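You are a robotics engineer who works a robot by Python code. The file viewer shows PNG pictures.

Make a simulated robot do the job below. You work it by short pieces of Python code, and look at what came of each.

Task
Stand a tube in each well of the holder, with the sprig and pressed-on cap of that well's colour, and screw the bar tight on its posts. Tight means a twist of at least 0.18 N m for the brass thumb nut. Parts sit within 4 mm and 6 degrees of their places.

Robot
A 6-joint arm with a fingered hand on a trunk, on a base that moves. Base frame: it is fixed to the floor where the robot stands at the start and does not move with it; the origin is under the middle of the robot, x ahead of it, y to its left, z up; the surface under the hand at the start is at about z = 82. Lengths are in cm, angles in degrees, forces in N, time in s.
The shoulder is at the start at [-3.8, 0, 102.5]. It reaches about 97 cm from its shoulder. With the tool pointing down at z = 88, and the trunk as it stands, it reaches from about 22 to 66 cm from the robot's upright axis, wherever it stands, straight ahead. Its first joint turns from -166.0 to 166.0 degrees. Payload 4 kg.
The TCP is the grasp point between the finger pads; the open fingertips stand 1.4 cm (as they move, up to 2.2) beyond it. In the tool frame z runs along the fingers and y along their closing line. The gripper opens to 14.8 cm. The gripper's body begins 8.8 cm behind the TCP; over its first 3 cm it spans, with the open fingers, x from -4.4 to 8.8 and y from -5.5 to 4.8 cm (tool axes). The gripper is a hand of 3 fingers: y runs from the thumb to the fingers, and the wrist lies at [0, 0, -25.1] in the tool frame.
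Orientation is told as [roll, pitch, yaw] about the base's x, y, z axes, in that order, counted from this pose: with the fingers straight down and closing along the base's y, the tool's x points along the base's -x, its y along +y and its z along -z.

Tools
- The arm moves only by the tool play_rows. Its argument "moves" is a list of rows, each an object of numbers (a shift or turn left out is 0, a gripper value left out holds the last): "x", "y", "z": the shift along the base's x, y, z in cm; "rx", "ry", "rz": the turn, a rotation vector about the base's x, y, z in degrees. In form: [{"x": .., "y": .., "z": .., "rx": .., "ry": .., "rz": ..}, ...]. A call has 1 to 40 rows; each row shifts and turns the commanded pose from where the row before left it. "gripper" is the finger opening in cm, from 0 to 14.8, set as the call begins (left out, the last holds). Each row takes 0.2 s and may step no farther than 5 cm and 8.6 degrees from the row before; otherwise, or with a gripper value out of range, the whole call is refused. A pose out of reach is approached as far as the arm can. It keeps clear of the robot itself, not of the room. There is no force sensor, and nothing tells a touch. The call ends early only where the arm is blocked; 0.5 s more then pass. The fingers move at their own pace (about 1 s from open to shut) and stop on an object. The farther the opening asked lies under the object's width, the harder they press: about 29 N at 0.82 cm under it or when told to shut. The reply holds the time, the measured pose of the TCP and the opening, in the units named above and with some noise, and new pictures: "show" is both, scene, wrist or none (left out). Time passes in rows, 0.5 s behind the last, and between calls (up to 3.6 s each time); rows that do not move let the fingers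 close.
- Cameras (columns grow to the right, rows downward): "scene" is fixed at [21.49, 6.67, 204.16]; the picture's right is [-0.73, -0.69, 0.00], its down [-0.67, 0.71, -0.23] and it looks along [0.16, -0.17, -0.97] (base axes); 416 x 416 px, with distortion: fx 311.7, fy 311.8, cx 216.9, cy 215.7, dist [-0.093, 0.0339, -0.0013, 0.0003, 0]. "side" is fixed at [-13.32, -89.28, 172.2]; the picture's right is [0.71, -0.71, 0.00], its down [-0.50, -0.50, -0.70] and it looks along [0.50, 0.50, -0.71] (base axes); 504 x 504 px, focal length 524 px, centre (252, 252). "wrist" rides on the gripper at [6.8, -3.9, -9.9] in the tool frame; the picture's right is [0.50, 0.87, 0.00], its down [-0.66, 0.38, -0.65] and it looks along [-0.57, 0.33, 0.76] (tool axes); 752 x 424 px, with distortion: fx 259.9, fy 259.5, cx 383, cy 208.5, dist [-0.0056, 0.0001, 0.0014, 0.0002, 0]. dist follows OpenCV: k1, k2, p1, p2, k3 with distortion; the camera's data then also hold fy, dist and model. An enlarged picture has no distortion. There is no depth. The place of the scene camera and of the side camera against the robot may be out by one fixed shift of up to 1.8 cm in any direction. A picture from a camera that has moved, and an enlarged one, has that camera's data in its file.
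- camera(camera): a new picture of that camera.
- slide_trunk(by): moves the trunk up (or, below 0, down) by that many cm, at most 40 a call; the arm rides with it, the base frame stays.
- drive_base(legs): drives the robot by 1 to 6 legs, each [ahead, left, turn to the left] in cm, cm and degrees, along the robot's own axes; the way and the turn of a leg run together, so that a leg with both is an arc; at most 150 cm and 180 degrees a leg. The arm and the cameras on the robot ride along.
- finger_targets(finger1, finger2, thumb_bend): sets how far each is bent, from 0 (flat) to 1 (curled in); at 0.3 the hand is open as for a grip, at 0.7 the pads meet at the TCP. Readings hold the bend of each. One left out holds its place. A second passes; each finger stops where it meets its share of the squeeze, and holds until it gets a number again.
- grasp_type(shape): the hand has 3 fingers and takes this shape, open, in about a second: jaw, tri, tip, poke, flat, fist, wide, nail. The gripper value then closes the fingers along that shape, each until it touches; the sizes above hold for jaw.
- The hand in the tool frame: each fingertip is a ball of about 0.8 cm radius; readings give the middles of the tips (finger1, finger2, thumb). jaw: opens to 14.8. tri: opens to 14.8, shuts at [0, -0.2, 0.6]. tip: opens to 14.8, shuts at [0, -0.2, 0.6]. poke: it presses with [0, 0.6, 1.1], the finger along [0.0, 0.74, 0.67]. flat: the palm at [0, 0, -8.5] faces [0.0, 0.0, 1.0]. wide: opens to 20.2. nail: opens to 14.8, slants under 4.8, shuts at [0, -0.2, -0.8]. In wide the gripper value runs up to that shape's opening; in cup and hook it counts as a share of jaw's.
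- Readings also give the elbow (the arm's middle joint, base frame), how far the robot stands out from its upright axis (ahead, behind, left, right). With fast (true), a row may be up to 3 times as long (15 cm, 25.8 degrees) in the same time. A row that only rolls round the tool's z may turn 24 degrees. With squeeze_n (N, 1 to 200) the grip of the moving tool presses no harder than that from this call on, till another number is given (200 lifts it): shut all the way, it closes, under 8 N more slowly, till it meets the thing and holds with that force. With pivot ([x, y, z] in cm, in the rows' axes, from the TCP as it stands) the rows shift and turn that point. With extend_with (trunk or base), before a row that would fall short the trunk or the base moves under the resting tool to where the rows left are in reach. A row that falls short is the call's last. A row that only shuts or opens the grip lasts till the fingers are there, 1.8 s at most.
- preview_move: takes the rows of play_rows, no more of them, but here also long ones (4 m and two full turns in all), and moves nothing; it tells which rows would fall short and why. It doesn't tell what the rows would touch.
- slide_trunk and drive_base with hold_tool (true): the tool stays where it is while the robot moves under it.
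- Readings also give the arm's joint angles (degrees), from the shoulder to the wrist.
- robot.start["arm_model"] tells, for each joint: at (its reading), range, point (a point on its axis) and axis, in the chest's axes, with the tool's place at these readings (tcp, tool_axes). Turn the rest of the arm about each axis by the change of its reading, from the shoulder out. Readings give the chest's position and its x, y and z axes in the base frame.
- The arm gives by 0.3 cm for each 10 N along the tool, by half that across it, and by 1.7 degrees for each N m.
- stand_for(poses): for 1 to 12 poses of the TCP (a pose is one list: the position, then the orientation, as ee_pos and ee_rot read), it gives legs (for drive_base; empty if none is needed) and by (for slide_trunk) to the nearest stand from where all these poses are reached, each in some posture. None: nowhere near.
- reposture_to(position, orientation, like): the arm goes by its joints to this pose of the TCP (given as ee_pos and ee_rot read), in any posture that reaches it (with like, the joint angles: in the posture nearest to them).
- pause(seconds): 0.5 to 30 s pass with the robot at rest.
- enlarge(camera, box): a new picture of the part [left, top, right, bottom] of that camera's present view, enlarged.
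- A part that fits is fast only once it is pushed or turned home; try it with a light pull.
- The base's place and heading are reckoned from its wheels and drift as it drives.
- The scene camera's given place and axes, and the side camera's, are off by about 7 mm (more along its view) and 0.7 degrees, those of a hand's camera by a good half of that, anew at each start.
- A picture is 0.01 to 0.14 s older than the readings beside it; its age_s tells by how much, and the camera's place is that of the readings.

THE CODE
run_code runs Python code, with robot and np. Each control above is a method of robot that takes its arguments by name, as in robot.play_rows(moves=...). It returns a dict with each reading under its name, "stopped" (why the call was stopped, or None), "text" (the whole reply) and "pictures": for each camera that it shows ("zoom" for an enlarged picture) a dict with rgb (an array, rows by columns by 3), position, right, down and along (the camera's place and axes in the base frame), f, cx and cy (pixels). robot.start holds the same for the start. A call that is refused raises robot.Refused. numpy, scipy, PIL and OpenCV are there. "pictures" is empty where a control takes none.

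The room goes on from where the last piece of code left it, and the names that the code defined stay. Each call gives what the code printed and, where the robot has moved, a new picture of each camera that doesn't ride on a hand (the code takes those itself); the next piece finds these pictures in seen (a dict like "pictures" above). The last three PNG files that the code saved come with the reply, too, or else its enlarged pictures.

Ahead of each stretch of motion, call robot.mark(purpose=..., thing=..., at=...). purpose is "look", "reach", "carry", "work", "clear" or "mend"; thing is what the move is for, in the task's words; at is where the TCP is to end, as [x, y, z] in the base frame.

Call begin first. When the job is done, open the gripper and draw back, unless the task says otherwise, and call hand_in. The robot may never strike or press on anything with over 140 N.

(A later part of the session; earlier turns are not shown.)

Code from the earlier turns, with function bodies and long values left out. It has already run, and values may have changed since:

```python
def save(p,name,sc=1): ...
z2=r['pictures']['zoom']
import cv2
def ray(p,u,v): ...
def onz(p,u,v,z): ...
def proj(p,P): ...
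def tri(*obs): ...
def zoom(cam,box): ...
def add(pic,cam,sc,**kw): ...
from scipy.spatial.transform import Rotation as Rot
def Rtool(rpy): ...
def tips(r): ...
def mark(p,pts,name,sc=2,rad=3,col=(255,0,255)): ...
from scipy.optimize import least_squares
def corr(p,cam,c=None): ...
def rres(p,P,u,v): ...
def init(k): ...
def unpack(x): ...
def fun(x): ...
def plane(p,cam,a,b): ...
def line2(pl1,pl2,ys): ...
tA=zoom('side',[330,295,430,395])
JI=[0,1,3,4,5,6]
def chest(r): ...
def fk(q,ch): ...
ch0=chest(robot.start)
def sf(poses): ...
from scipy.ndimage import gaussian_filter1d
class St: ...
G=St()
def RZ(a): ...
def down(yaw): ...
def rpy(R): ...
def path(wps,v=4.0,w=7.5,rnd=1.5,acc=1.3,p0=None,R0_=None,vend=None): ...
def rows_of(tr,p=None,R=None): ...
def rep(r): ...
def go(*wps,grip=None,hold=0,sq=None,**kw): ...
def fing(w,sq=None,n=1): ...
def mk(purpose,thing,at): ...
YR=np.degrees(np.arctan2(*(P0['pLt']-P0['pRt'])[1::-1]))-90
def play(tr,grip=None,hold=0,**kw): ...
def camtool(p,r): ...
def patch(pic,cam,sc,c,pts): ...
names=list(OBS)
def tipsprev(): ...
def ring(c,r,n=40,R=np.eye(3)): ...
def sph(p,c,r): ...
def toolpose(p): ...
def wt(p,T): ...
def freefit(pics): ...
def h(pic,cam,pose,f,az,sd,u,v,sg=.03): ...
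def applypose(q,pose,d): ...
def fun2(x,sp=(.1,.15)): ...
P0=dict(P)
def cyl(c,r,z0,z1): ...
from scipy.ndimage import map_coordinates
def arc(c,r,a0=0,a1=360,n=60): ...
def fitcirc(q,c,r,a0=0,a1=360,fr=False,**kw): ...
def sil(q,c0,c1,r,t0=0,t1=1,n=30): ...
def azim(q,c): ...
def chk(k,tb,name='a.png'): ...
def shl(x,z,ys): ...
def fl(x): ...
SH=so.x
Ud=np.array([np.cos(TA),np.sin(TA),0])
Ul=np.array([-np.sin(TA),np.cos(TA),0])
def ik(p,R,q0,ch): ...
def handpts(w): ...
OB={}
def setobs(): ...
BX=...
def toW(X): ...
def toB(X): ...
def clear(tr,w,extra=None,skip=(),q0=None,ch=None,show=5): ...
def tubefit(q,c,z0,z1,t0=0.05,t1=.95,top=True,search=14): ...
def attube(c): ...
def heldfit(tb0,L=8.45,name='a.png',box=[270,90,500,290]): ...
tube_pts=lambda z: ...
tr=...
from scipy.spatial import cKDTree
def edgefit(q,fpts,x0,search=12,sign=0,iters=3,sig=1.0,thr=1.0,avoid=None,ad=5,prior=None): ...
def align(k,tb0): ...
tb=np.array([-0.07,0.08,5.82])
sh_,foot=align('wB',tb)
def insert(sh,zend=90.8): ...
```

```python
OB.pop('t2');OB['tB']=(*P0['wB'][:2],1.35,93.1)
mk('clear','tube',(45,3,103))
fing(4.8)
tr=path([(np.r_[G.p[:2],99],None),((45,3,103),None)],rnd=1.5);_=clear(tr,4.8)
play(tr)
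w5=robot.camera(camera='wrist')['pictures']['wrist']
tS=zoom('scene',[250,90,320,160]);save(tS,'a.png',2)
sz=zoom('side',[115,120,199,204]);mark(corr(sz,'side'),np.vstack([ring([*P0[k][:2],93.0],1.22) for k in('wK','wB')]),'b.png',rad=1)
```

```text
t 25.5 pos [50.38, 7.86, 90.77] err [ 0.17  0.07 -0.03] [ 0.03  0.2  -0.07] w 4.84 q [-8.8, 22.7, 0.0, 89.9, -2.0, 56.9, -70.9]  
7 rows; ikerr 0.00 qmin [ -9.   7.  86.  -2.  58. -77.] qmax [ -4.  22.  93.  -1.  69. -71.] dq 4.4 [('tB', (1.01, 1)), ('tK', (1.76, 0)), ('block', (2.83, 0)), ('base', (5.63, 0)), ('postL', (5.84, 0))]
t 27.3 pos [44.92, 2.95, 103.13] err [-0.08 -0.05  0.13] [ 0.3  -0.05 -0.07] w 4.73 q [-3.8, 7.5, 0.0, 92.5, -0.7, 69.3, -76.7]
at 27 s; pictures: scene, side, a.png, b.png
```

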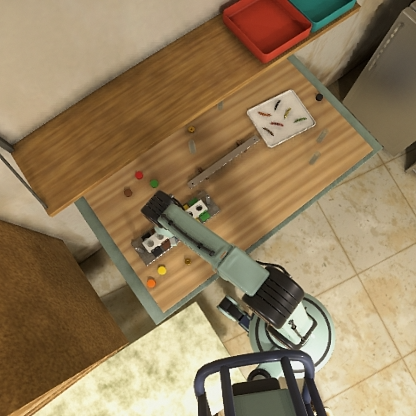

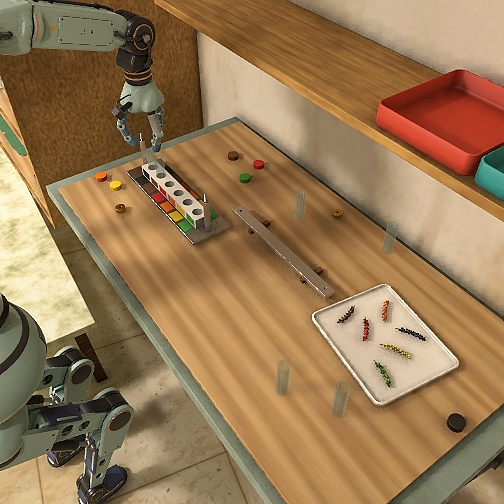

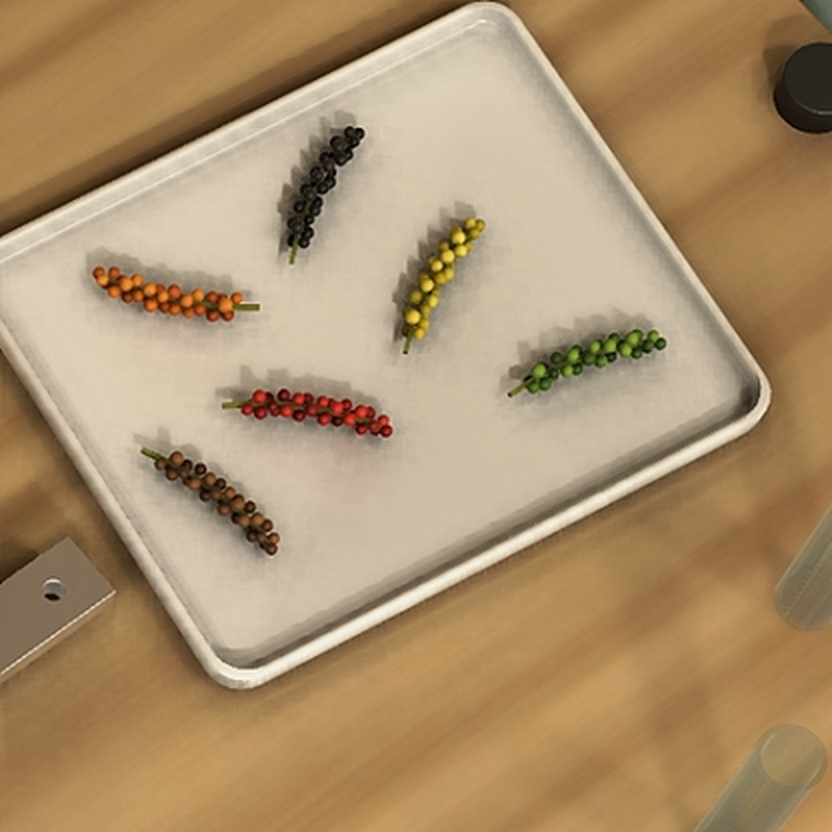

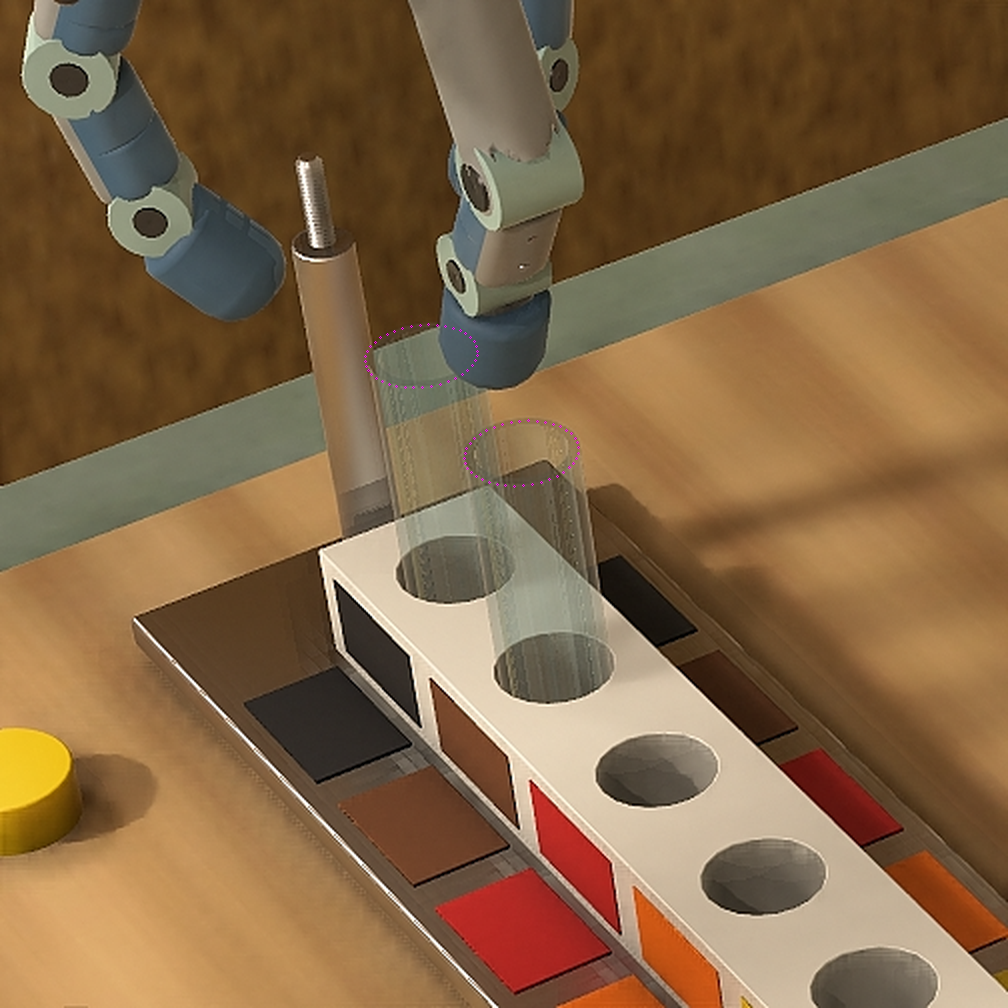

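```python
cs=corr(tS,'scene');cd=corr(tA,'side')
SPx={'B':((141,451),(272,551),(248,103),(78,274),(212,495),(170,208)),'R':((223,405),(387,431),(352,219),(335,456),(315,408),(367,350)),'O':((259,307),(98,273),(557,284),(583,63),(170,299),(548,160)),
'K':((292,263),(358,133),(659,336),(954,454),(316,190),(825,382)),'Y':((406,353),(479,225),(503,496),(798,632),(434,278),(670,553)),'G':((509,394),(661,343),(440,655),(595,919),(590,356),(545,790))}
SP={}
for k,(a,b,c,d,m1,m2) in SPx.items():
    A,e1=tri((cs,a[0]/2,a[1]/2),(cd,c[0]/2,c[1]/2));B,e2=tri((cs,b[0]/2,b[1]/2),(cd,d[0]/2,d[1]/2));M,e3=tri((cs,m1[0]/2,m1[1]/2),(cd,m2[0]/2,m2[1]/2));SP[k]=(A,B,M)
    print(k,A,B,M,e1,e2,e3,'len %.2f'%np.linalg.norm(A-B),'az stem->tip %.0f'%np.degrees(np.arctan2(*(B-A)[1::-1])))
for n,(a,b) in dict(c1=((236,686),(121,163)),c2=((768,398),(275,367)),c3=((490,5),(455,271))).items(): print(tri((cs,a[0]/2,a[1]/2),(corr(z2,'side'),*b)))
def horiz(phi,pitch=0,up=1):
    z=np.array([np.cos(np.radians(phi))*np.cos(np.radians(pitch)),np.sin(np.radians(phi))*np.cos(np.radians(pitch)),-np.sin(np.radians(pitch))]);y=np.cross(z,[0,0,up]);y/=np.linalg.norm(y);return np.array([np.cross(y,z),y,z]).T
def chat(L,fw=11.5): return (ch0[0]+fw*Ud+L*Ul,ch0[1])
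for L in(-26,-32):
  ch=chat(L);print('L',L,ch[0])
  for k in('wK','wG'):
    for phi in(-10,10,30,50):
        p=np.r_[P0[k][:2],96];sols=[]
        for q0_ in([-40,20,0,110,80,60,-60],[-40,20,0,110,-80,60,60],[-40,20,0,110,80,-60,60],[-40,20,0,110,-80,-60,-60]):
            q,e,pts=ik(p,horiz(phi),q0_,ch);q=(q+180)%360-180
            if e<.01 and not any(np.abs(q-s_).max()<1 for s_ in sols): sols.append(q)
        print(k,phi,[q[JI].round().tolist() for q in sols])
```

```text
B [ 52.75 -54.39  84.26] [ 46.65 -54.64  84.24] [ 49.65 -54.88  84.02] [0.05, 0.05] [0.07, 0.07] [0.06, 0.06] len 6.11 az stem->tip -178
R [ 51.74 -57.82  84.31] [ 46.64 -61.12  84.31] [ 49.19 -60.03  84.33] [0.03, 0.03] [0.03, 0.03] [0.04, 0.04] len 6.08 az stem->tip -147
O [ 53.38 -61.78  84.26] [ 58.68 -58.78  84.24] [ 56.   -59.78  84.24] [0.01, 0.01] [0.02, 0.02] [0.01, 0.01] len 6.09 az stem->tip 29
K [ 53.68 -64.01  84.28] [ 55.38 -69.82  84.27] [ 55.05 -67.    84.23] [0.04, 0.04] [0.01, 0.01] [0.08, 0.08] len 6.06 az stem->tip -74
Y [ 48.19 -64.04  84.3 ] [ 49.58 -69.94  84.3 ] [ 49.41 -67.14  84.26] [0.04, 0.04] [0.02, 0.02] [0.03, 0.03] len 6.06 az stem->tip -77
G [ 44.31 -65.34  84.29] [ 41.53 -70.75  84.34] [ 43.12 -68.52  84.41] [0.01, 0.01] [0.02, 0.02] [0.04, 0.04] len 6.08 az stem->tip -117
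(array([ 44.26, -49.85,  84.05]), [0.16, 0.16])
(array([ 37.24, -71.79,  84.17]), [0.01, 0.01])
(array([ 55.25, -77.41,  84.24]), [0.0, 0.0])
L -26 [  0.23 -27.46 103.08]
wK -10 [[-61.0, 43.0, 105.0, -111.0, 89.0, -119.0], [-62.0, 43.0, 105.0, 69.0, -89.0, 61.0]]
wK 10 [[-56.0, 36.0, 120.0, -135.0, 84.0, -109.0], [-56.0, 36.0, 120.0, 45.0, -84.0, 71.0]]
wK 30 [[-45.0, 32.0, 129.0, -165.0, 80.0, -100.0], [-45.0, 32.0, 129.0, 15.0, -80.0, 80.0]]
wK 50 [[-32.0, 30.0, 128.0, 161.0, 77.0, -92.0], [-32.0, 30.0, 128.0, -19.0, -77.0, 88.0]]
wG -10 [[-47.0, 29.0, 144.0, -124.0, 97.0, -94.0], [-47.0, 29.0, 144.0, 56.0, -97.0, 86.0]]
wG 10 [[-32.0, 27.0, 154.0, -158.0, 101.0, -92.0], [-32.0, 27.0, 154.0, 22.0, -101.0, 88.0]]
wG 30 [[-11.0, 25.0, 154.0, 161.0, 99.0, -95.0], [-11.0, 25.0, 154.0, -19.0, -99.0, 85.0]]
wG 50 [[4.0, 25.0, 145.0, 126.0, 91.0, -91.0], [4.0, 25.0, 146.0, -54.0, -91.0, 89.0]]
L -32 [ -0.78 -33.37 103.08]
wK -10 [[-63.0, 48.0, 91.0, -109.0, 88.0, -127.0], [-64.0, 48.0, 91.0, 71.0, -88.0, 53.0]]
wK 10 [[-59.0, 41.0, 109.0, -131.0, 80.0, -115.0], [-59.0, 41.0, 109.0, 49.0, -80.0, 65.0]]
wK 30 [[-50.0, 36.0, 119.0, -160.0, 75.0, -104.0], [-50.0, 36.0, 119.0, 20.0, -75.0, 76.0]]
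wK 50 [[-38.0, 34.0, 120.0, 167.0, 71.0, -93.0], [-38.0, 34.0, 120.0, -13.0, -71.0, 87.0]]
wG -10 [[-52.0, 31.0, 135.0, -119.0, 94.0, -100.0], [-52.0, 31.0, 135.0, 61.0, -94.0, 80.0]]
wG 10 [[-41.0, 28.0, 146.0, -149.0, 95.0, -95.0], [-41.0, 28.0, 146.0, 31.0, -95.0, 85.0]]
wG 30 [[-23.0, 26.0, 150.0, 173.0, 95.0, -95.0], [-23.0, 26.0, 150.0, -7.0, -95.0, 85.0]]
wG 50 [[-7.0, 25.0, 143.0, 137.0, 89.0, -91.0], [-7.0, 25.0, 144.0, -43.0, -89.0, 89.0]]
at 27 s; pictures: none, as the robot has not moved
```

```python
leg=11.3*Ud-31*Ul;print(leg)
mk('reach','tube',(66.7,-26.7,89.5))
go(((39.5,3,101.5),None))
b0=np.array(G.r['robot x, y, heading']);c0=chest(G.r)
r=robot.drive_base(legs=[[float(leg[0]),float(leg[1]),0]]);print(r['text']);G.r=r
w6=robot.camera(camera='wrist')['pictures']['wrist'];mark(corr(w6,'wrist'),[P0[k] for k in names],'a.png',rad=2);print(toolpose(w6)[0],rpy(toolpose(w6)[1]))
```

```text
[  5.91 -32.46   0.  ]
t 28.6 pos [39.64, 3.06, 101.35] err [ 0.14  0.06 -0.15] [ 0.2  -0.03 -0.07] w 4.73 q [-4.6, 0.3, 0.0, 105.5, -0.9, 63.5, -75.8]  
time_s: 32.0
ee_pos: [45.06, -28.87, 101.47]
ee_rot: [0.2, 0.0, -9.3]
gripper_width: 4.73
shape: jaw
bend: [0.57, 0.57, 0.57]
fingertips: [[2.67, 1.6, 0.61], [-2.82, 1.58, 0.58], [0.0, -3.17, 0.58]]
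joint angles: [-4.5, 0.3, 0.0, 105.3, -0.9, 63.6, -75.8]
elbow: [12.59, -31.61, 138.31]
trunk travel left (down, up): [-17.5, 14.2]
robot x, y, heading: [5.42, -31.51, -0.2]
stands out: [46.5, 31.3, 35.9, 26.0]
chest position: [-1.36, -31.99, 103.1]
chest axes: [[0.9823, 0.0009, -0.1875], [-0.001, 1.0, -0.0005], [0.1875, 0.0007, 0.9823]]
[ 44.85 -28.86 101.6 ] [-0.05  0.11 -9.29]
at 32 s; pictures: scene, side, a.png
```

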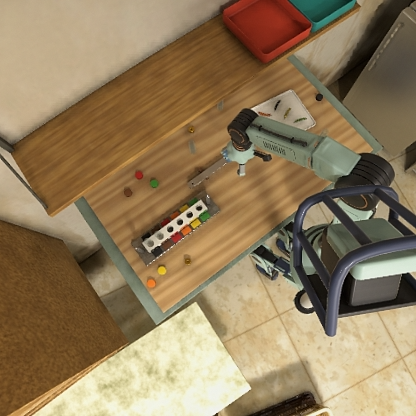

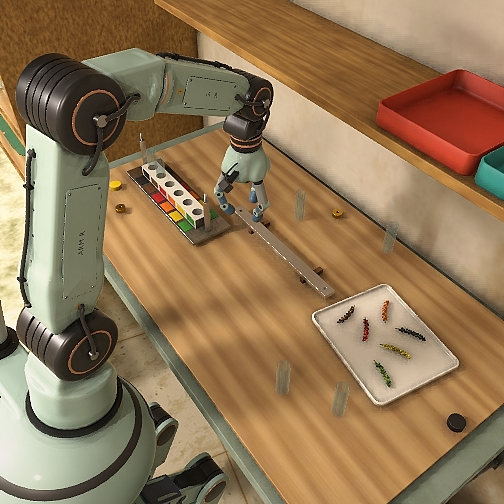

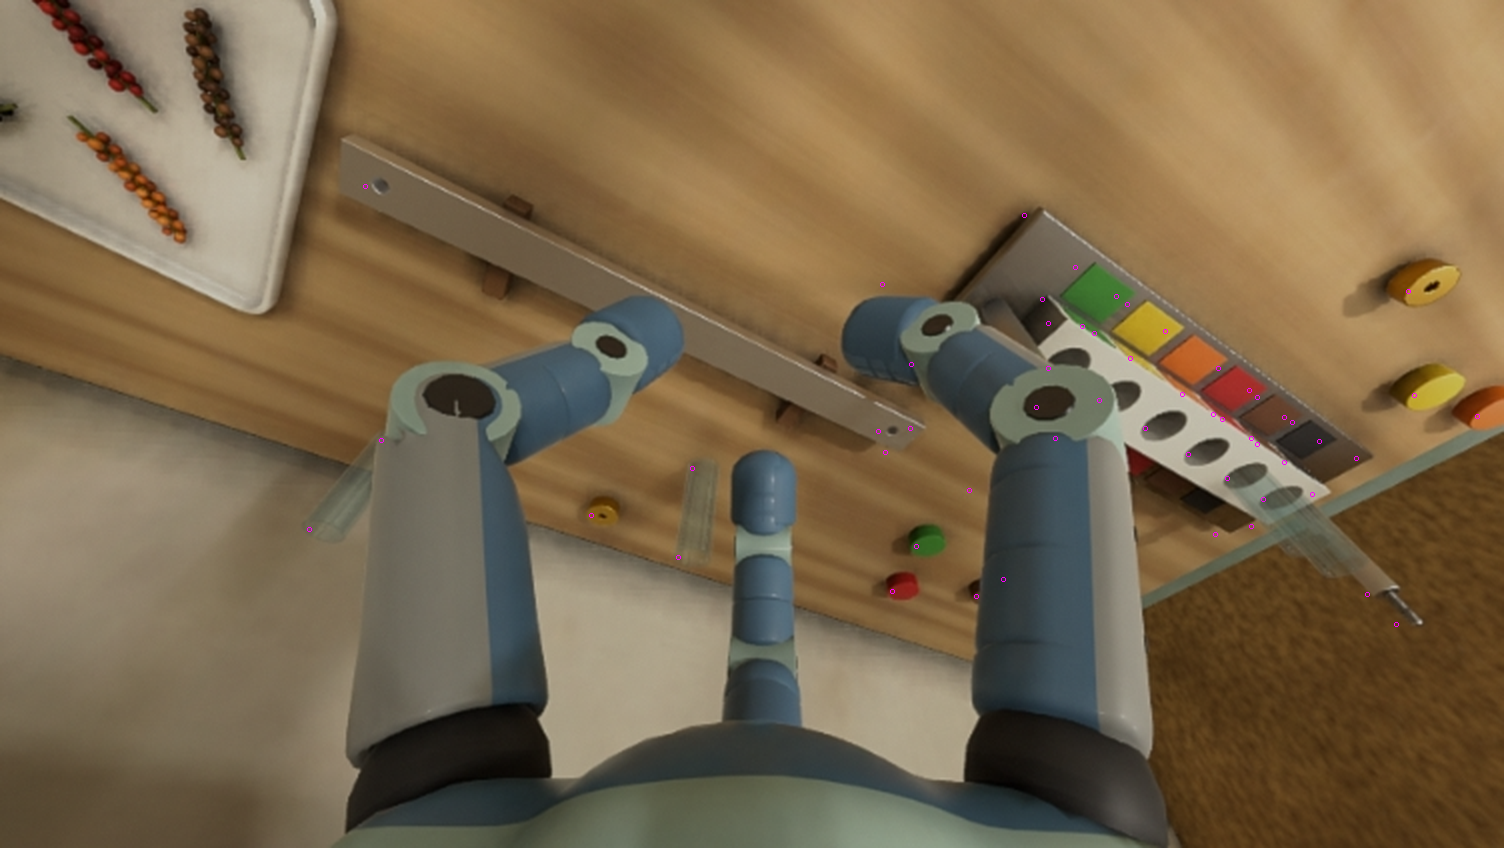

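```python
for k in SP: P0['s'+k]=SP[k][0];P0['st'+k]=SP[k][1]
def reloc(obs,free6=False):
    def f(x):
        R=RZ(x[2]);c=np.array([50,-20,0]);t=c-R@c+[x[0],x[1],x[3]]
        return np.r_[np.concatenate([rres(q,R@P0[k]+t,u,v) for q,k,u,v in obs]),x[3]*.1]
    so=least_squares(f,np.zeros(4),loss='soft_l1',f_scale=.07);x=so.x;R=RZ(x[2]);c=np.array([50,-20,0])
    print('drift',x,np.round(np.linalg.norm(so.fun[:-1].reshape(-1,2),axis=1),2));return R,c-R@c+[x[0],x[1],0]
q=corr(w6,'wrist')
o=dict(h2=(380,186),h1=(892,430),e1=(925,427),b3=(1043,208),nA=(1432,287),cG=(926,545),cR=(902,590),nB=(602,515),pLt=(1417,621),b1=(1373,456),k1=(1329,492),sB=(243,158),sR=(157,110),sO=(69,117),t3t=(694,557),t4t=(322,533))
G.Rw,G.tw=reloc([(q,k,u/2,v/2) for k,(u,v) in o.items()])
b1_=np.array(G.r['robot x, y, heading']);c1=chest(G.r)
pc_=c1[0]+c1[1]@c0[1].T@(G.p-c0[0]);print('cmd rode to',pc_,rpy(c1[1]@c0[1].T@G.R))
print(toW(c1[0]),toW(c1[0])@Ud,toW(c1[0])@Ul)
print(robot.preview_move(moves=[{'z':0}])['text'])
```

```text
drift [-0.5   0.72  0.29  0.07] [0.02 0.02 0.03 0.16 0.08 0.13 0.11 0.03 0.08 0.02 0.03 0.04 0.09 0.09
 0.13 0.19]
cmd rode to [ 44.84 -29.05 101.52] [-0.03 -0.01 -9.17]
[ -0.92 -32.45 103.1 ] 4.562585868360607 -32.140964609400044
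every row is in reach
fingertips at the last pose, as now bent (base frame): [[42.7, -26.9, 100.9], [48.1, -27.8, 100.9], [44.5, -32.1, 100.9]]
at 32 s; pictures: scene, side
```

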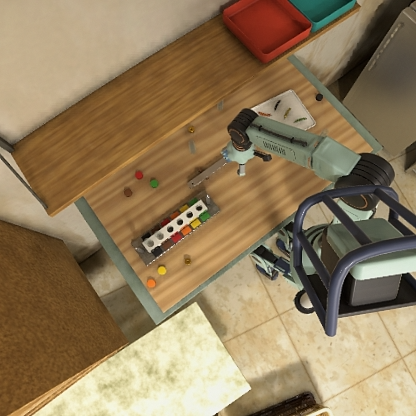

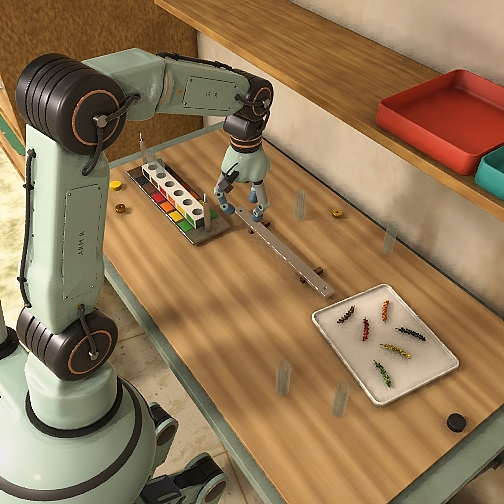

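```python
G.p=np.array([44.95,-28.95,101.5]);G.R=down(-9.2);YW=lambda y: y+np.degrees(np.arctan2(G.Rw[1,0],G.Rw[0,0]))
def WB(x,y,z): return toB([x,y,z])
t3=toB(P0['t3t']);tg=np.r_[t3[:2],88.6];print(tg)
tr=path([(tg-14*Ud+[0,0,2.5],down(20)),(tg-5*Ud,None),(tg,None,2)],rnd=1.5)
Q,_,_=clear(tr,5.4)
wr=toB(P0['wR'])
tr2=path([(tg+[0,0,2.9],None),(tg-11*Ud+2*Ul+[0,0,3.0],None),(wr+5*Ud-10*Ul+[0,0,9],down(YW(YR))),(wr-1*Ul+[0,0,9.5],None,2.5),(wr+[0,0,5.9],None,1.2)],rnd=1.,p0=tg,R0_=down(20))
_=clear(tr2,2.4,extra=tube_pts(5.2),skip=('t3','table'),q0=Q[-1],show=7)
print(robot.preview_move(moves=rows_of(tr+tr2))['text'])
```

```text
[ 66.18 -25.92  88.6 ]
11 rows; ikerr 0.00 qmin [ -10.    1.   61.   -2.   54. -104.] qmax [ -5.  40. 105.  -1.  68. -77.] dq 8.4 [('shelf', (-0.14, 10)), ('t3', (1.0, 9)), ('bar', (2.09, 7)), ('table', (3.8, 9)), ('nB', (5.27, 10))]
17 rows; ikerr 0.00 qmin [ -39.   22.   61.   -8.   58. -104.] qmax [ -6.  40.  89.  -1.  70. -39.] dq 11.2 [('shelf', (-1.76, 2)), ('block', (0.69, 16)), ('bar', (1.16, 4)), ('tB', (1.64, 16)), ('studR', (2.07, 6)), ('postR', (2.64, 6)), ('base', (3.49, 16))]
every row is in reach
fingertips at the last pose, as now bent (base frame): [[46.6, 5.9, 92.6], [52.0, 5.0, 92.6], [48.5, 0.7, 92.6]]
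at 32 s; pictures: scene, side
```

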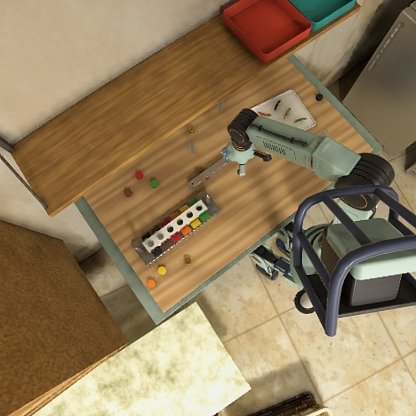

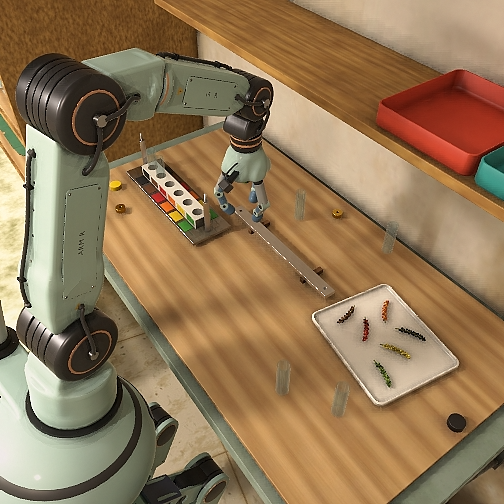

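```python
fz=corr(zoom('side',[110,10,290,190]),'side');p_,R_,pts_,ax_=fk(G.r['joint angles'],chest(G.r))
a5=ax_[4];a6=ax_[5];up=np.cross(a5,a6);up*=np.sign(up[2])
L_=[toW(pts_[5]-a5*t+up*hh+a6*ww) for t in np.arange(0,25,2) for hh,ww in((3,-3),(4,-3),(5,-3),(-4,-3),(-5,-3))]
mark(fz,L_+list(toW(ring(pts_[5]-a6*4,4.4,40,np.array([a5,up,a6]).T))),'a.png',rad=2);print(a6,up)
fc=corr(zoom('scene',[220,95,360,235]),'scene');mark(fc,[toW(pts_[5]-a5*t+up*hh+a6*ww) for t in np.arange(0,25,2) for hh,ww in((3,3),(4,3),(5,3),(-4,3),(-5,3))],'b.png',rad=2)
```

```text
[-0.09  1.    0.  ] [0.44 0.04 0.9 ]
at 32 s; pictures: a.png, b.png
```

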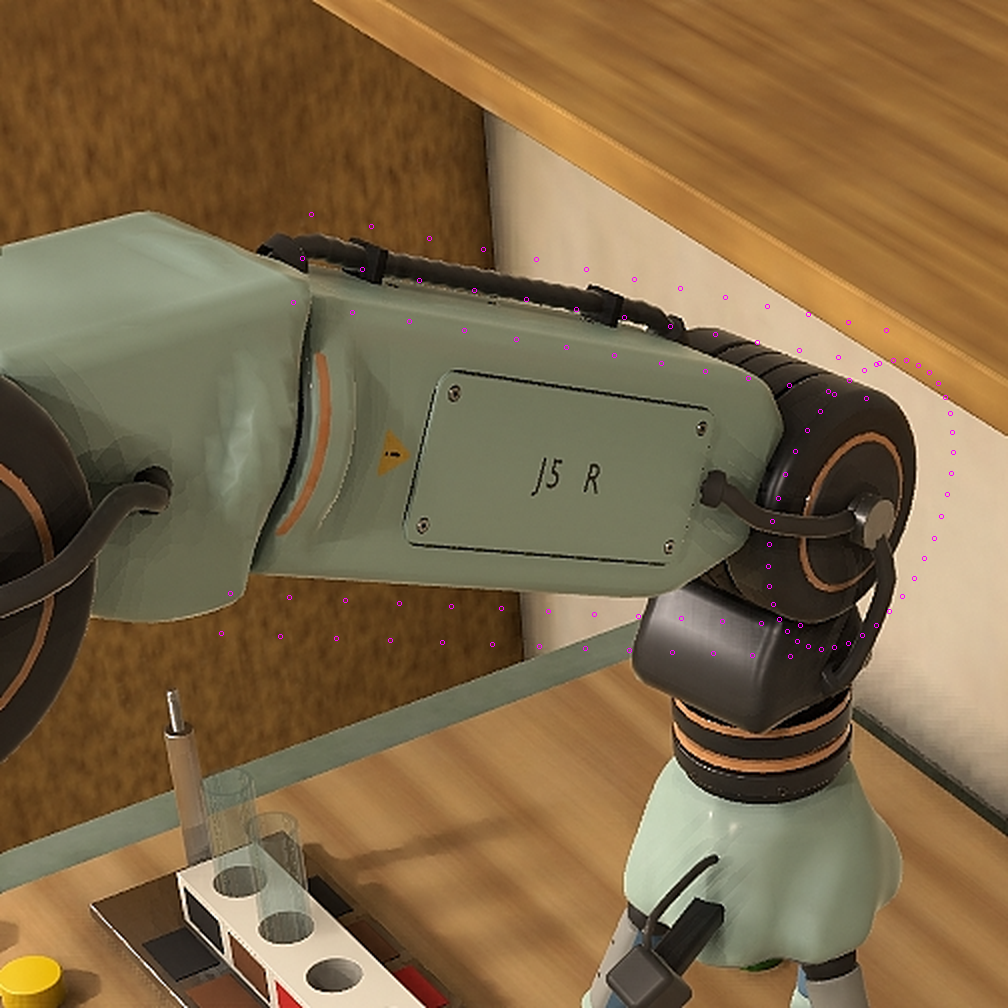

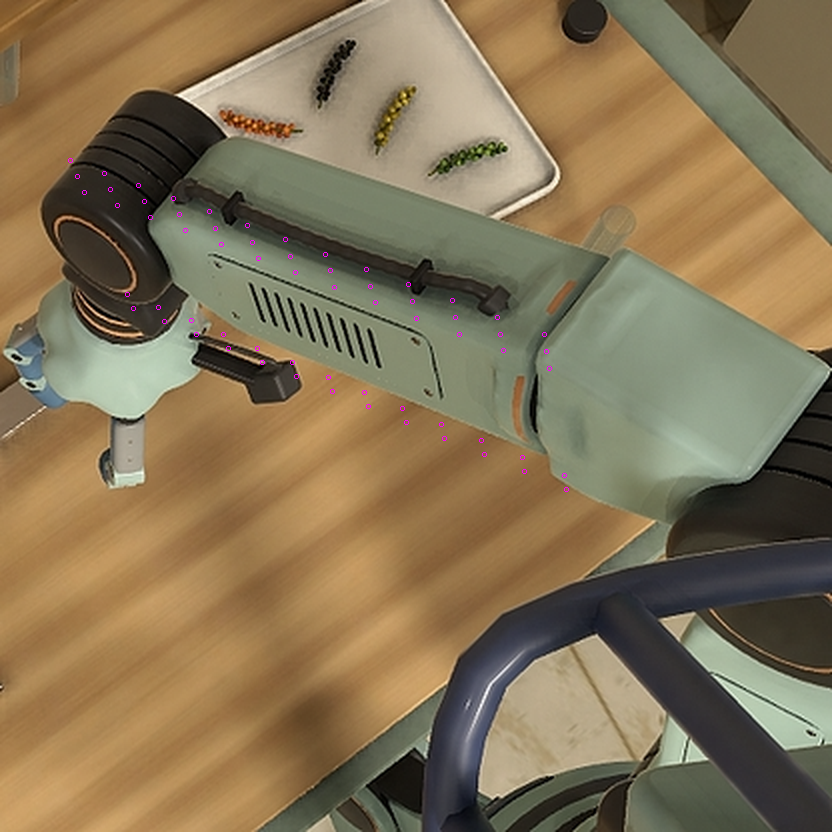

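```python
import inspect
def clear(tr,w,extra=None,skip=(),q0=None,ch=None,show=5):
    q=np.array(G.r['joint angles'] if q0 is None else q0,float);ch=chest(G.r) if ch is None else ch;hp=handpts(w);best={};Q=[];emax=0
    if extra is not None: hp=np.vstack([hp,extra])
    def upd(k,d,i):
        if k not in skip and d<best.get(k,(1e9,))[0]: best[k]=(round(float(d),2),i)
    pp,RR=None,None;dense=[]
    for i,(p,R) in enumerate(tr):
        if pp is not None: dense.append((i,(p+pp)/2,Rot.from_rotvec(Rot.from_matrix(R@RR.T).as_rotvec()/2).as_matrix()@RR))
        dense.append((i,p,R));pp,RR=p,R
    far=0
    for i,p,R in dense:
        q,e,pts=ik(p,R,q,ch);Q.append(q.copy());emax=max(emax,e);far=max(far,np.linalg.norm(pts[5]-pts[1]))
        S=np.c_[p+hp[:,:3]@R.T,hp[:,3]];t=np.linspace(0,1,20)[:,None]
        fo=pts[4]-(pts[5]-pts[4])*.45;u=np.linspace(0,1,8)[:,None]
        S=np.vstack([S,np.r_[pts[5],4.0],np.c_[fo+t*(pts[5]-fo),np.where(t<.35,5.4,np.where(t<.88,4.5,3.8))],np.r_[pts[3],7],np.c_[pts[1]+u*(pts[3]-pts[1]),6+0*u]]);S[:,:3]=toW(S[:,:3])
        dd=SH[0]*Ud[0]-S[:,:3]@Ud;dz=np.maximum(SH[2]-S[:,2],S[:,2]-SH[3]-7*(S[:,1]<-38))
        upd('shelf',(np.hypot(np.maximum(dd,0),np.maximum(dz,0))-S[:,3]).min(),i)
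        upd('table',(np.hypot(np.maximum(22.3-S[:,:3]@Ud,0),np.maximum(S[:,2]-83.3,0))-S[:,3]).min(),i)
        for k,(x,y,r,z) in OB.items(): upd(k,(np.hypot(np.maximum(np.hypot(S[:,0]-x,S[:,1]-y)-r,0),np.maximum(S[:,2]-z,0))-S[:,3]).min(),i)
        for k,(c,hd,hl,z) in BX.items():
            X=S[:,:3]-c;upd(k,(np.sqrt(np.maximum(np.abs(X@Ud)-hd,0)**2+np.maximum(np.abs(X@Ul)-hl,0)**2+np.maximum(S[:,2]-z,0)**2)-S[:,3]).min(),i)
    Q=np.array(Q)
    if show: print(len(tr),'rows; ikerr %.2f far %.1f'%(emax,far),'qmin',Q.min(0)[JI].round(),'qmax',Q.max(0)[JI].round(),'dq',np.abs(np.diff(Q,axis=0)).max().round(1)*2 if len(Q)>1 else 0,sorted(best.items(),key=lambda x:x[1][0])[:show])
    return Q,best,emax
tg=np.r_[t3[:2]-[.1,.1],88.15]
tr=path([(tg-14*Ud+[0,0,2.5],down(20)),(tg-5*Ud,None),(tg,None,2)],rnd=1.5)
Q,_,_=clear(tr,5.4)
tr2=path([(tg+[0,0,.6],None),(tg-5.0*Ud+1*Ul+[0,0,1.5],None),(tg-8*Ud+2*Ul+[0,0,3.3],None),(tg-13*Ud+4*Ul+[0,0,5],None),(wr+5*Ud-10*Ul+[0,0,9],down(YW(YR))),(wr-1*Ul+[0,0,9],None,2.5),(wr+[0,0,5.5],None,1.2)],rnd=.7,p0=tg,R0_=down(20))
_=clear(tr2,2.4,extra=tube_pts(4.8),skip=('t3','table'),q0=Q[-1],show=7)
mk('reach','tube',tg);play(tr,grip=5.4)
x,a,B=attube(t3)
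sz=zoom('side',[200,60,380,240]);save(sz,'b.png',2)
```

```text
11 rows; ikerr 0.00 far 65.6 qmin [  -9.    1.   62.   -2.   54. -104.] qmax [ -5.  40. 105.  -1.  67. -77.] dq 8.2 [('t3', (0.89, 9)), ('shelf', (1.06, 10)), ('bar', (1.63, 7)), ('table', (3.35, 9)), ('nB', (5.08, 10))]
17 rows; ikerr 0.00 far 65.2 qmin [ -39.   20.   64.   -8.   59. -104.] qmax [ -6.  39.  90.  -1.  68. -39.] dq 11.2 [('shelf', (0.64, 1)), ('block', (0.69, 16)), ('studR', (1.58, 6)), ('tB', (1.64, 16)), ('bar', (1.81, 3)), ('postR', (2.06, 6)), ('base', (3.49, 16))]
t 34.6 pos [66.31, -25.94, 88.23] err [0.23 0.08 0.08] [-0.04  0.41 -0.1 ] w 5.28 q [-5.6, 40.8, 0.0, 60.8, -1.1, 68.0, -103.9]  
tube [ 66.25 -25.99] 0.48 0.77 tool [ 66.12 -25.85  87.98] offset [ 0.13 -0.14]
at 35 s; pictures: scene, side, a.png, b.png
```

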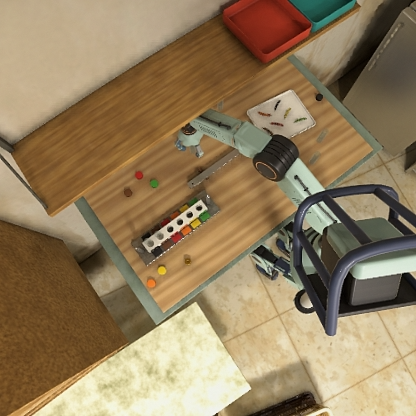

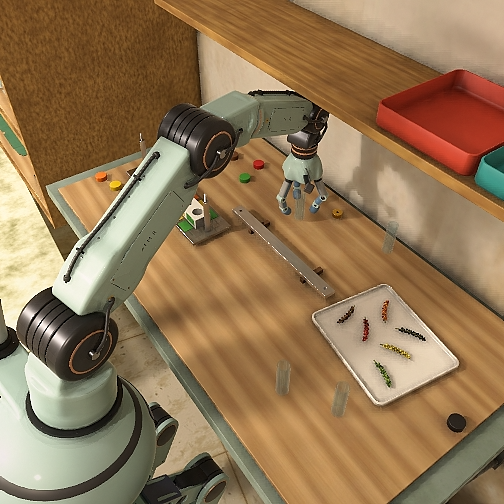

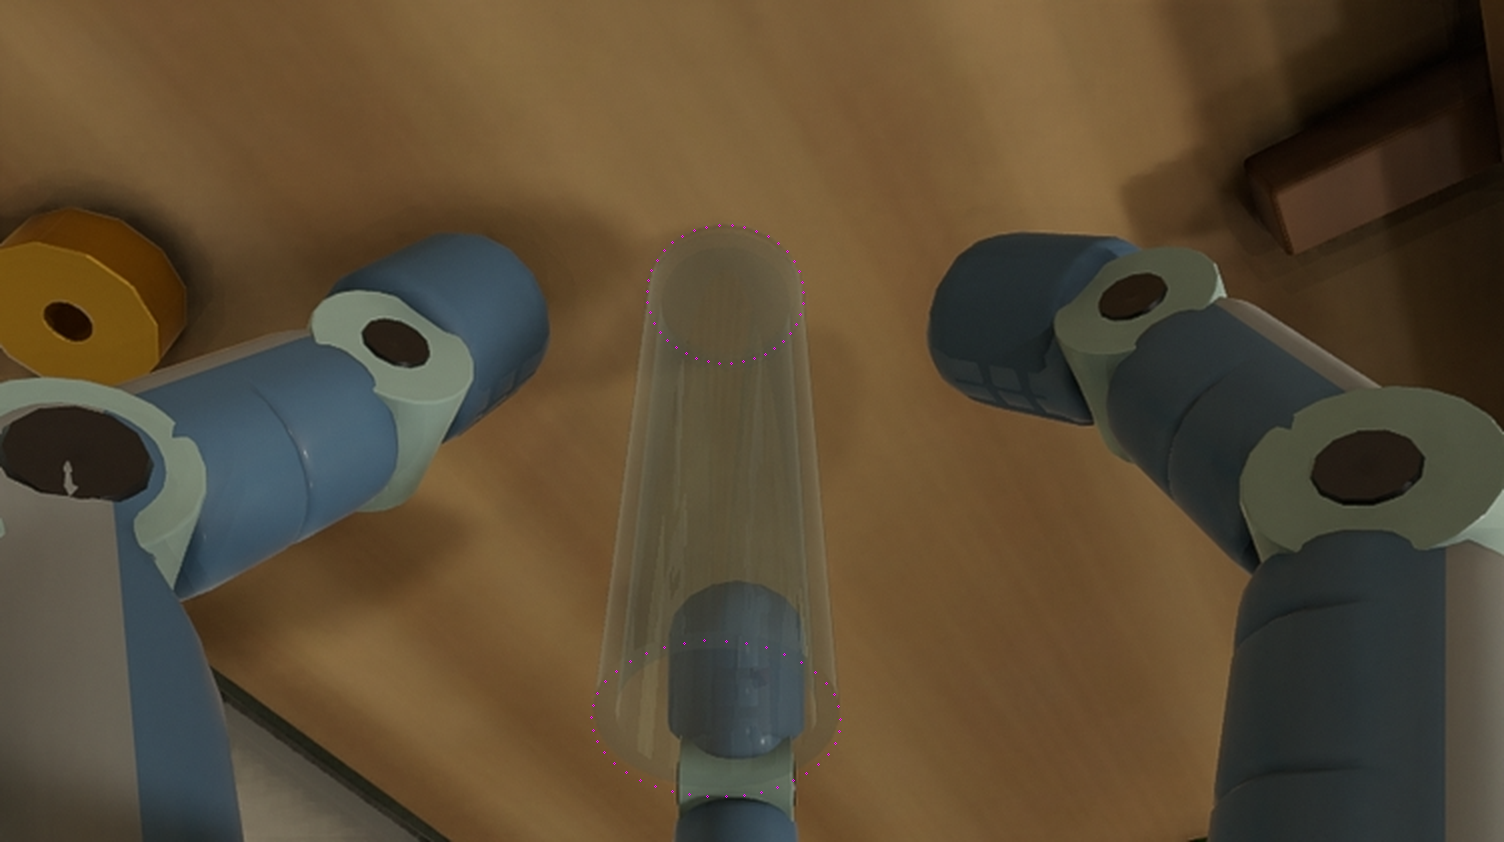

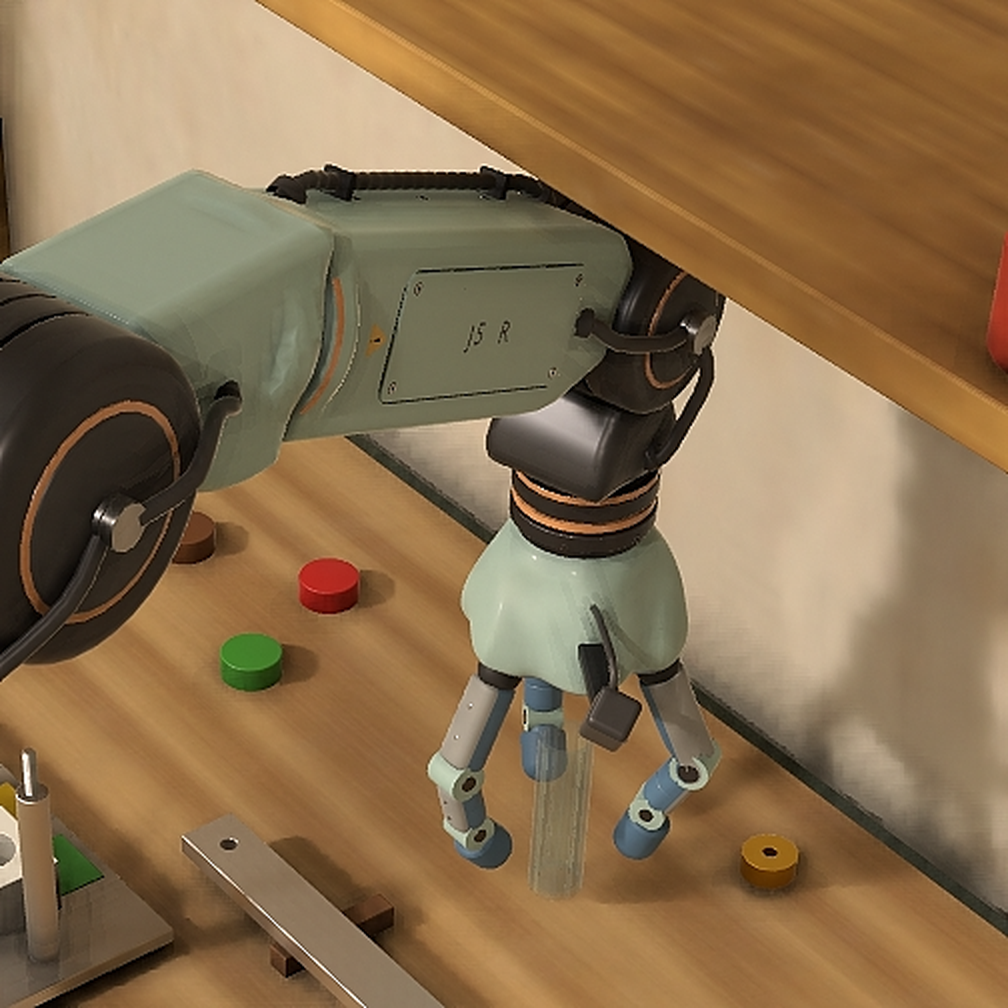

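```python
play([(G.p+[0.08,-0.18,0],G.R)],grip=0,hold=5,squeeze_n=7);print(G.r['fingertips'])
tb=heldfit([-.05,0,4.55],name='b.png')
tg=G.p.copy();off=np.array([0.0,0.05,0])
tr2=path([(tg+[0,0,.5],None),(tg-5.0*Ud+1*Ul+[0,0,1.3],None),(tg-8*Ud+2*Ul+[0,0,3.2],None),(tg-13*Ud+4*Ul+[0,0,5],None),(wr+5.5*Ud-10*Ul+[0,0,9],down(YW(YR))),(wr-1*Ul+[0,0,9],None,2.5),(wr+off+[0,0,5.5],None,1.2)],rnd=.7)
_=clear(tr2,2.4,extra=tube_pts(4.8),skip=('t3','table'),show=7)
mk('carry','tube',(wr[0],wr[1],89.5));play(tr2)
sh_,foot=align('wR',tb)
```

```text
t 36.3 pos [66.29, -26.07, 88.22] err [0.13 0.13 0.07] [-0.01  0.32 -0.1 ] w 1.59 q [-5.5, 40.6, 0.0, 61.1, -1.1, 67.8, -104.0]  
[[1.4, 0.84, 0.61], [-1.93, 1.06, 0.58], [0.02, -1.51, 0.64]]
held [-0.19  0.09 -0.09  0.22] 0.27 0.8
17 rows; ikerr 0.00 far 65.1 qmin [ -40.   20.   64.   -8.   59. -104.] qmax [ -6.  39.  90.  -1.  68. -39.] dq 11.2 [('shelf', (0.68, 1)), ('block', (0.69, 16)), ('tB', (1.6, 16)), ('bar', (1.77, 3)), ('studR', (1.8, 6)), ('postR', (2.28, 6)), ('base', (3.49, 16))]
t 40.1 pos [48.83, 3.79, 92.65] err [-0.01 -0.15 -0.19] [0.03 0.2  0.04] w 1.77 q [-39.3, 30.3, 0.0, 76.8, -7.3, 64.7, -39.1]  
well [48.95  4.07] 0.29 0.9 foot(tool) [-0.1   0.16] 0.25 0.53 foot [48.81  3.91 88.15] shift [0.13 0.16]
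at 40 s; pictures: scene, side, b.png, a.png
```

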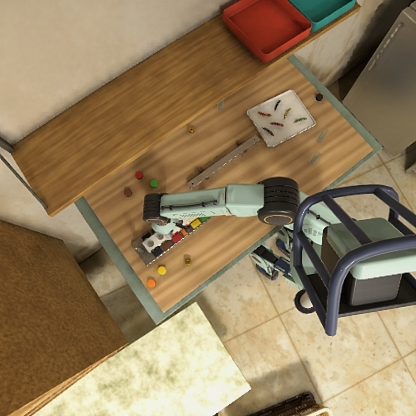

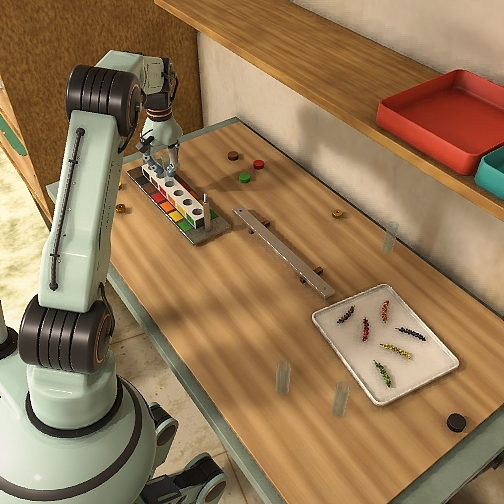

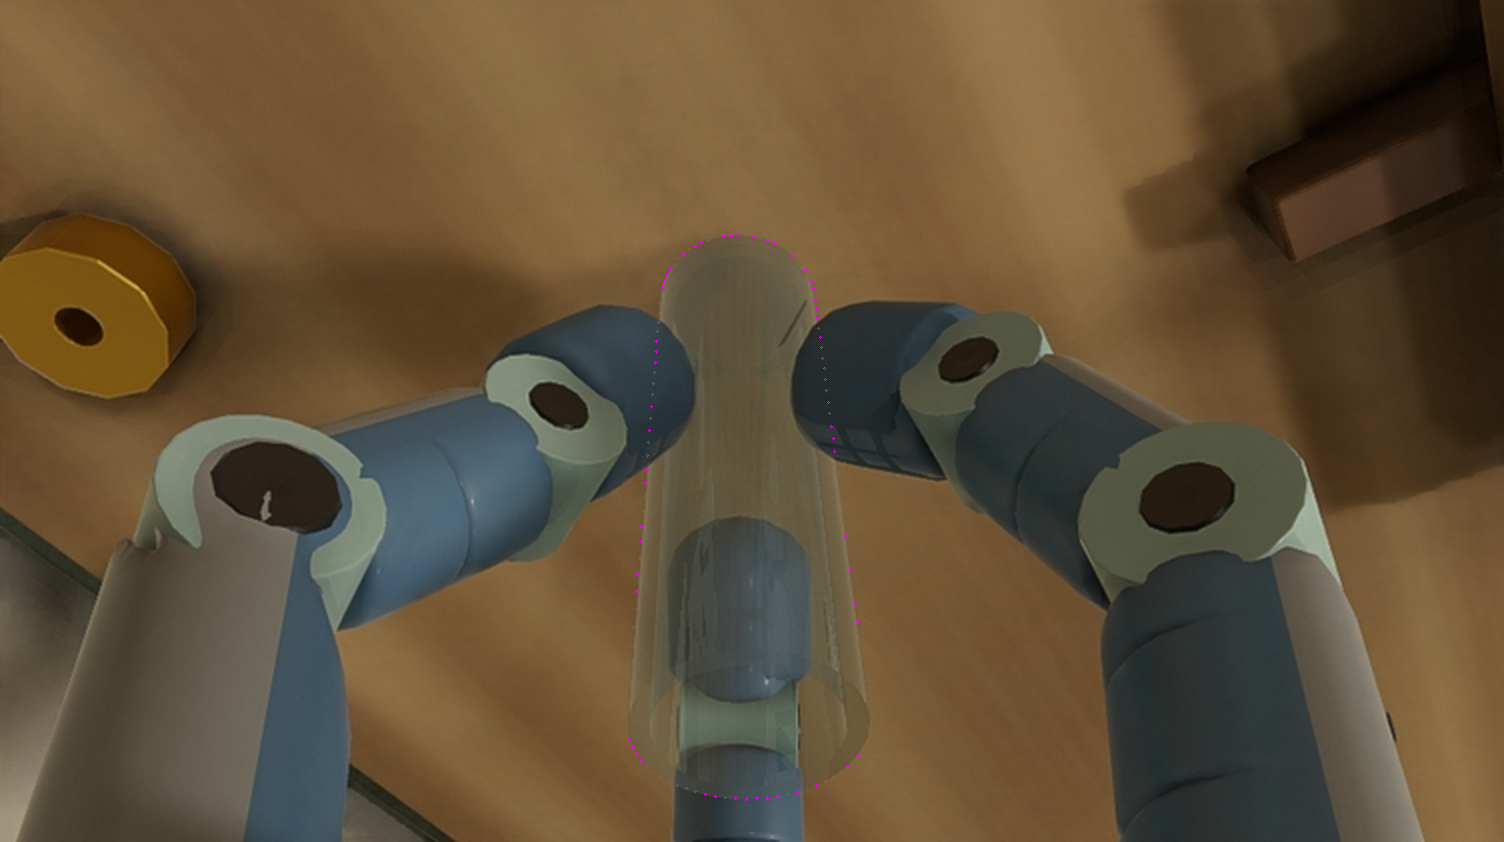

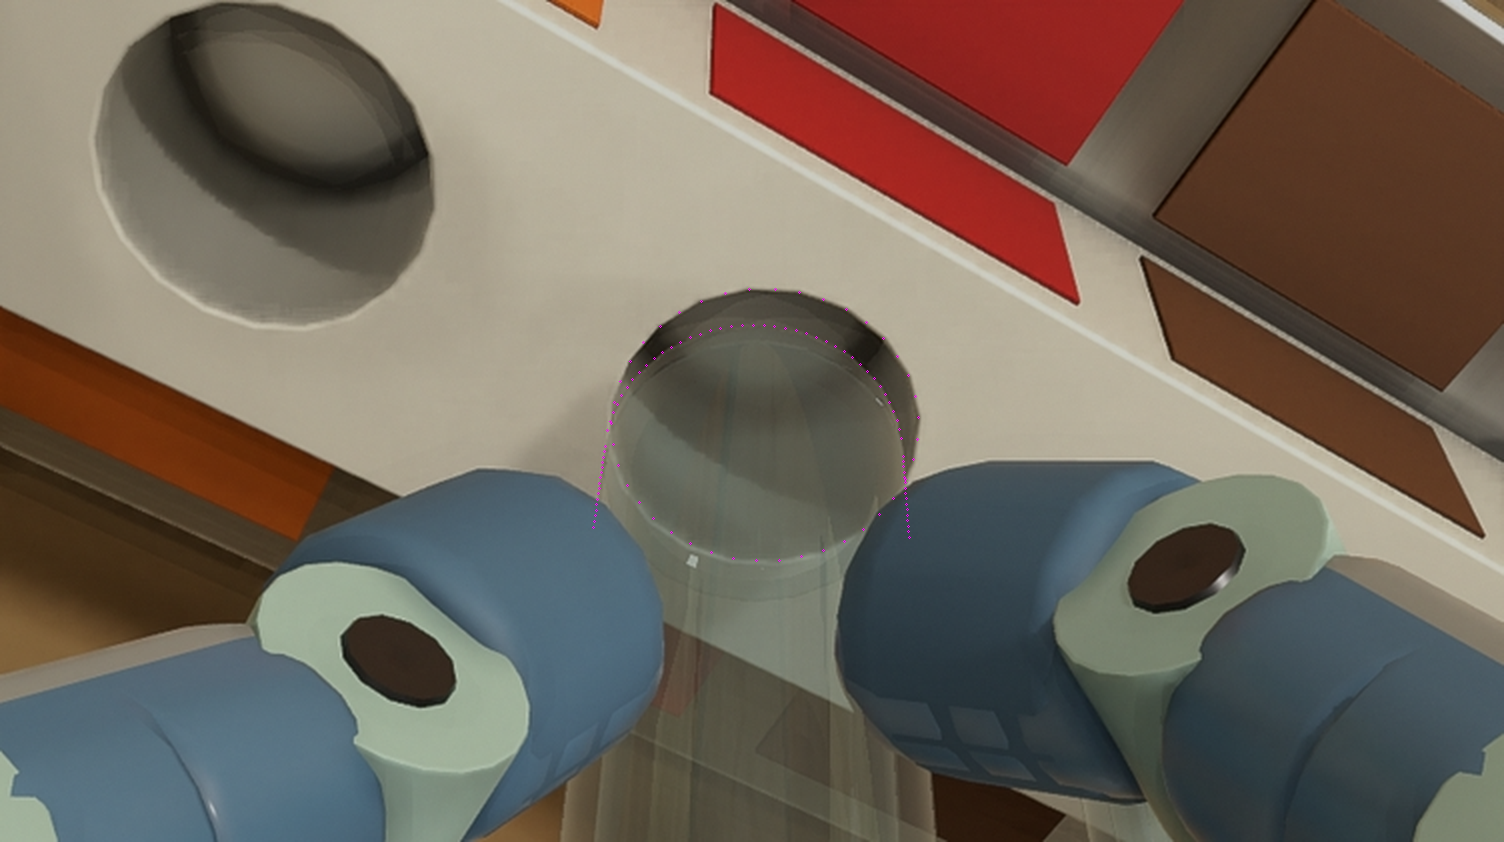

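```python
insert(sh_,89.55)
sz=zoom('side',[125,130,209,214]);mark(corr(sz,'side'),np.vstack([ring([*P0[k][:2],93.0],1.22) for k in('wK','wB','wR')]),'b.png',rad=1)
```

```text
t 41.8 pos [48.84, 4.06, 89.59] err [-0.13 -0.03  0.04] [0.15 0.28 0.04] w 1.77 q [-39.0, 32.7, 0.0, 78.1, -7.4, 61.0, -39.0]  
[[1.62, 0.9, 0.64], [-1.87, 0.99, 0.52], [-0.1, -1.46, 0.59]]
at 42 s; pictures: scene, side, a.png, b.png
```

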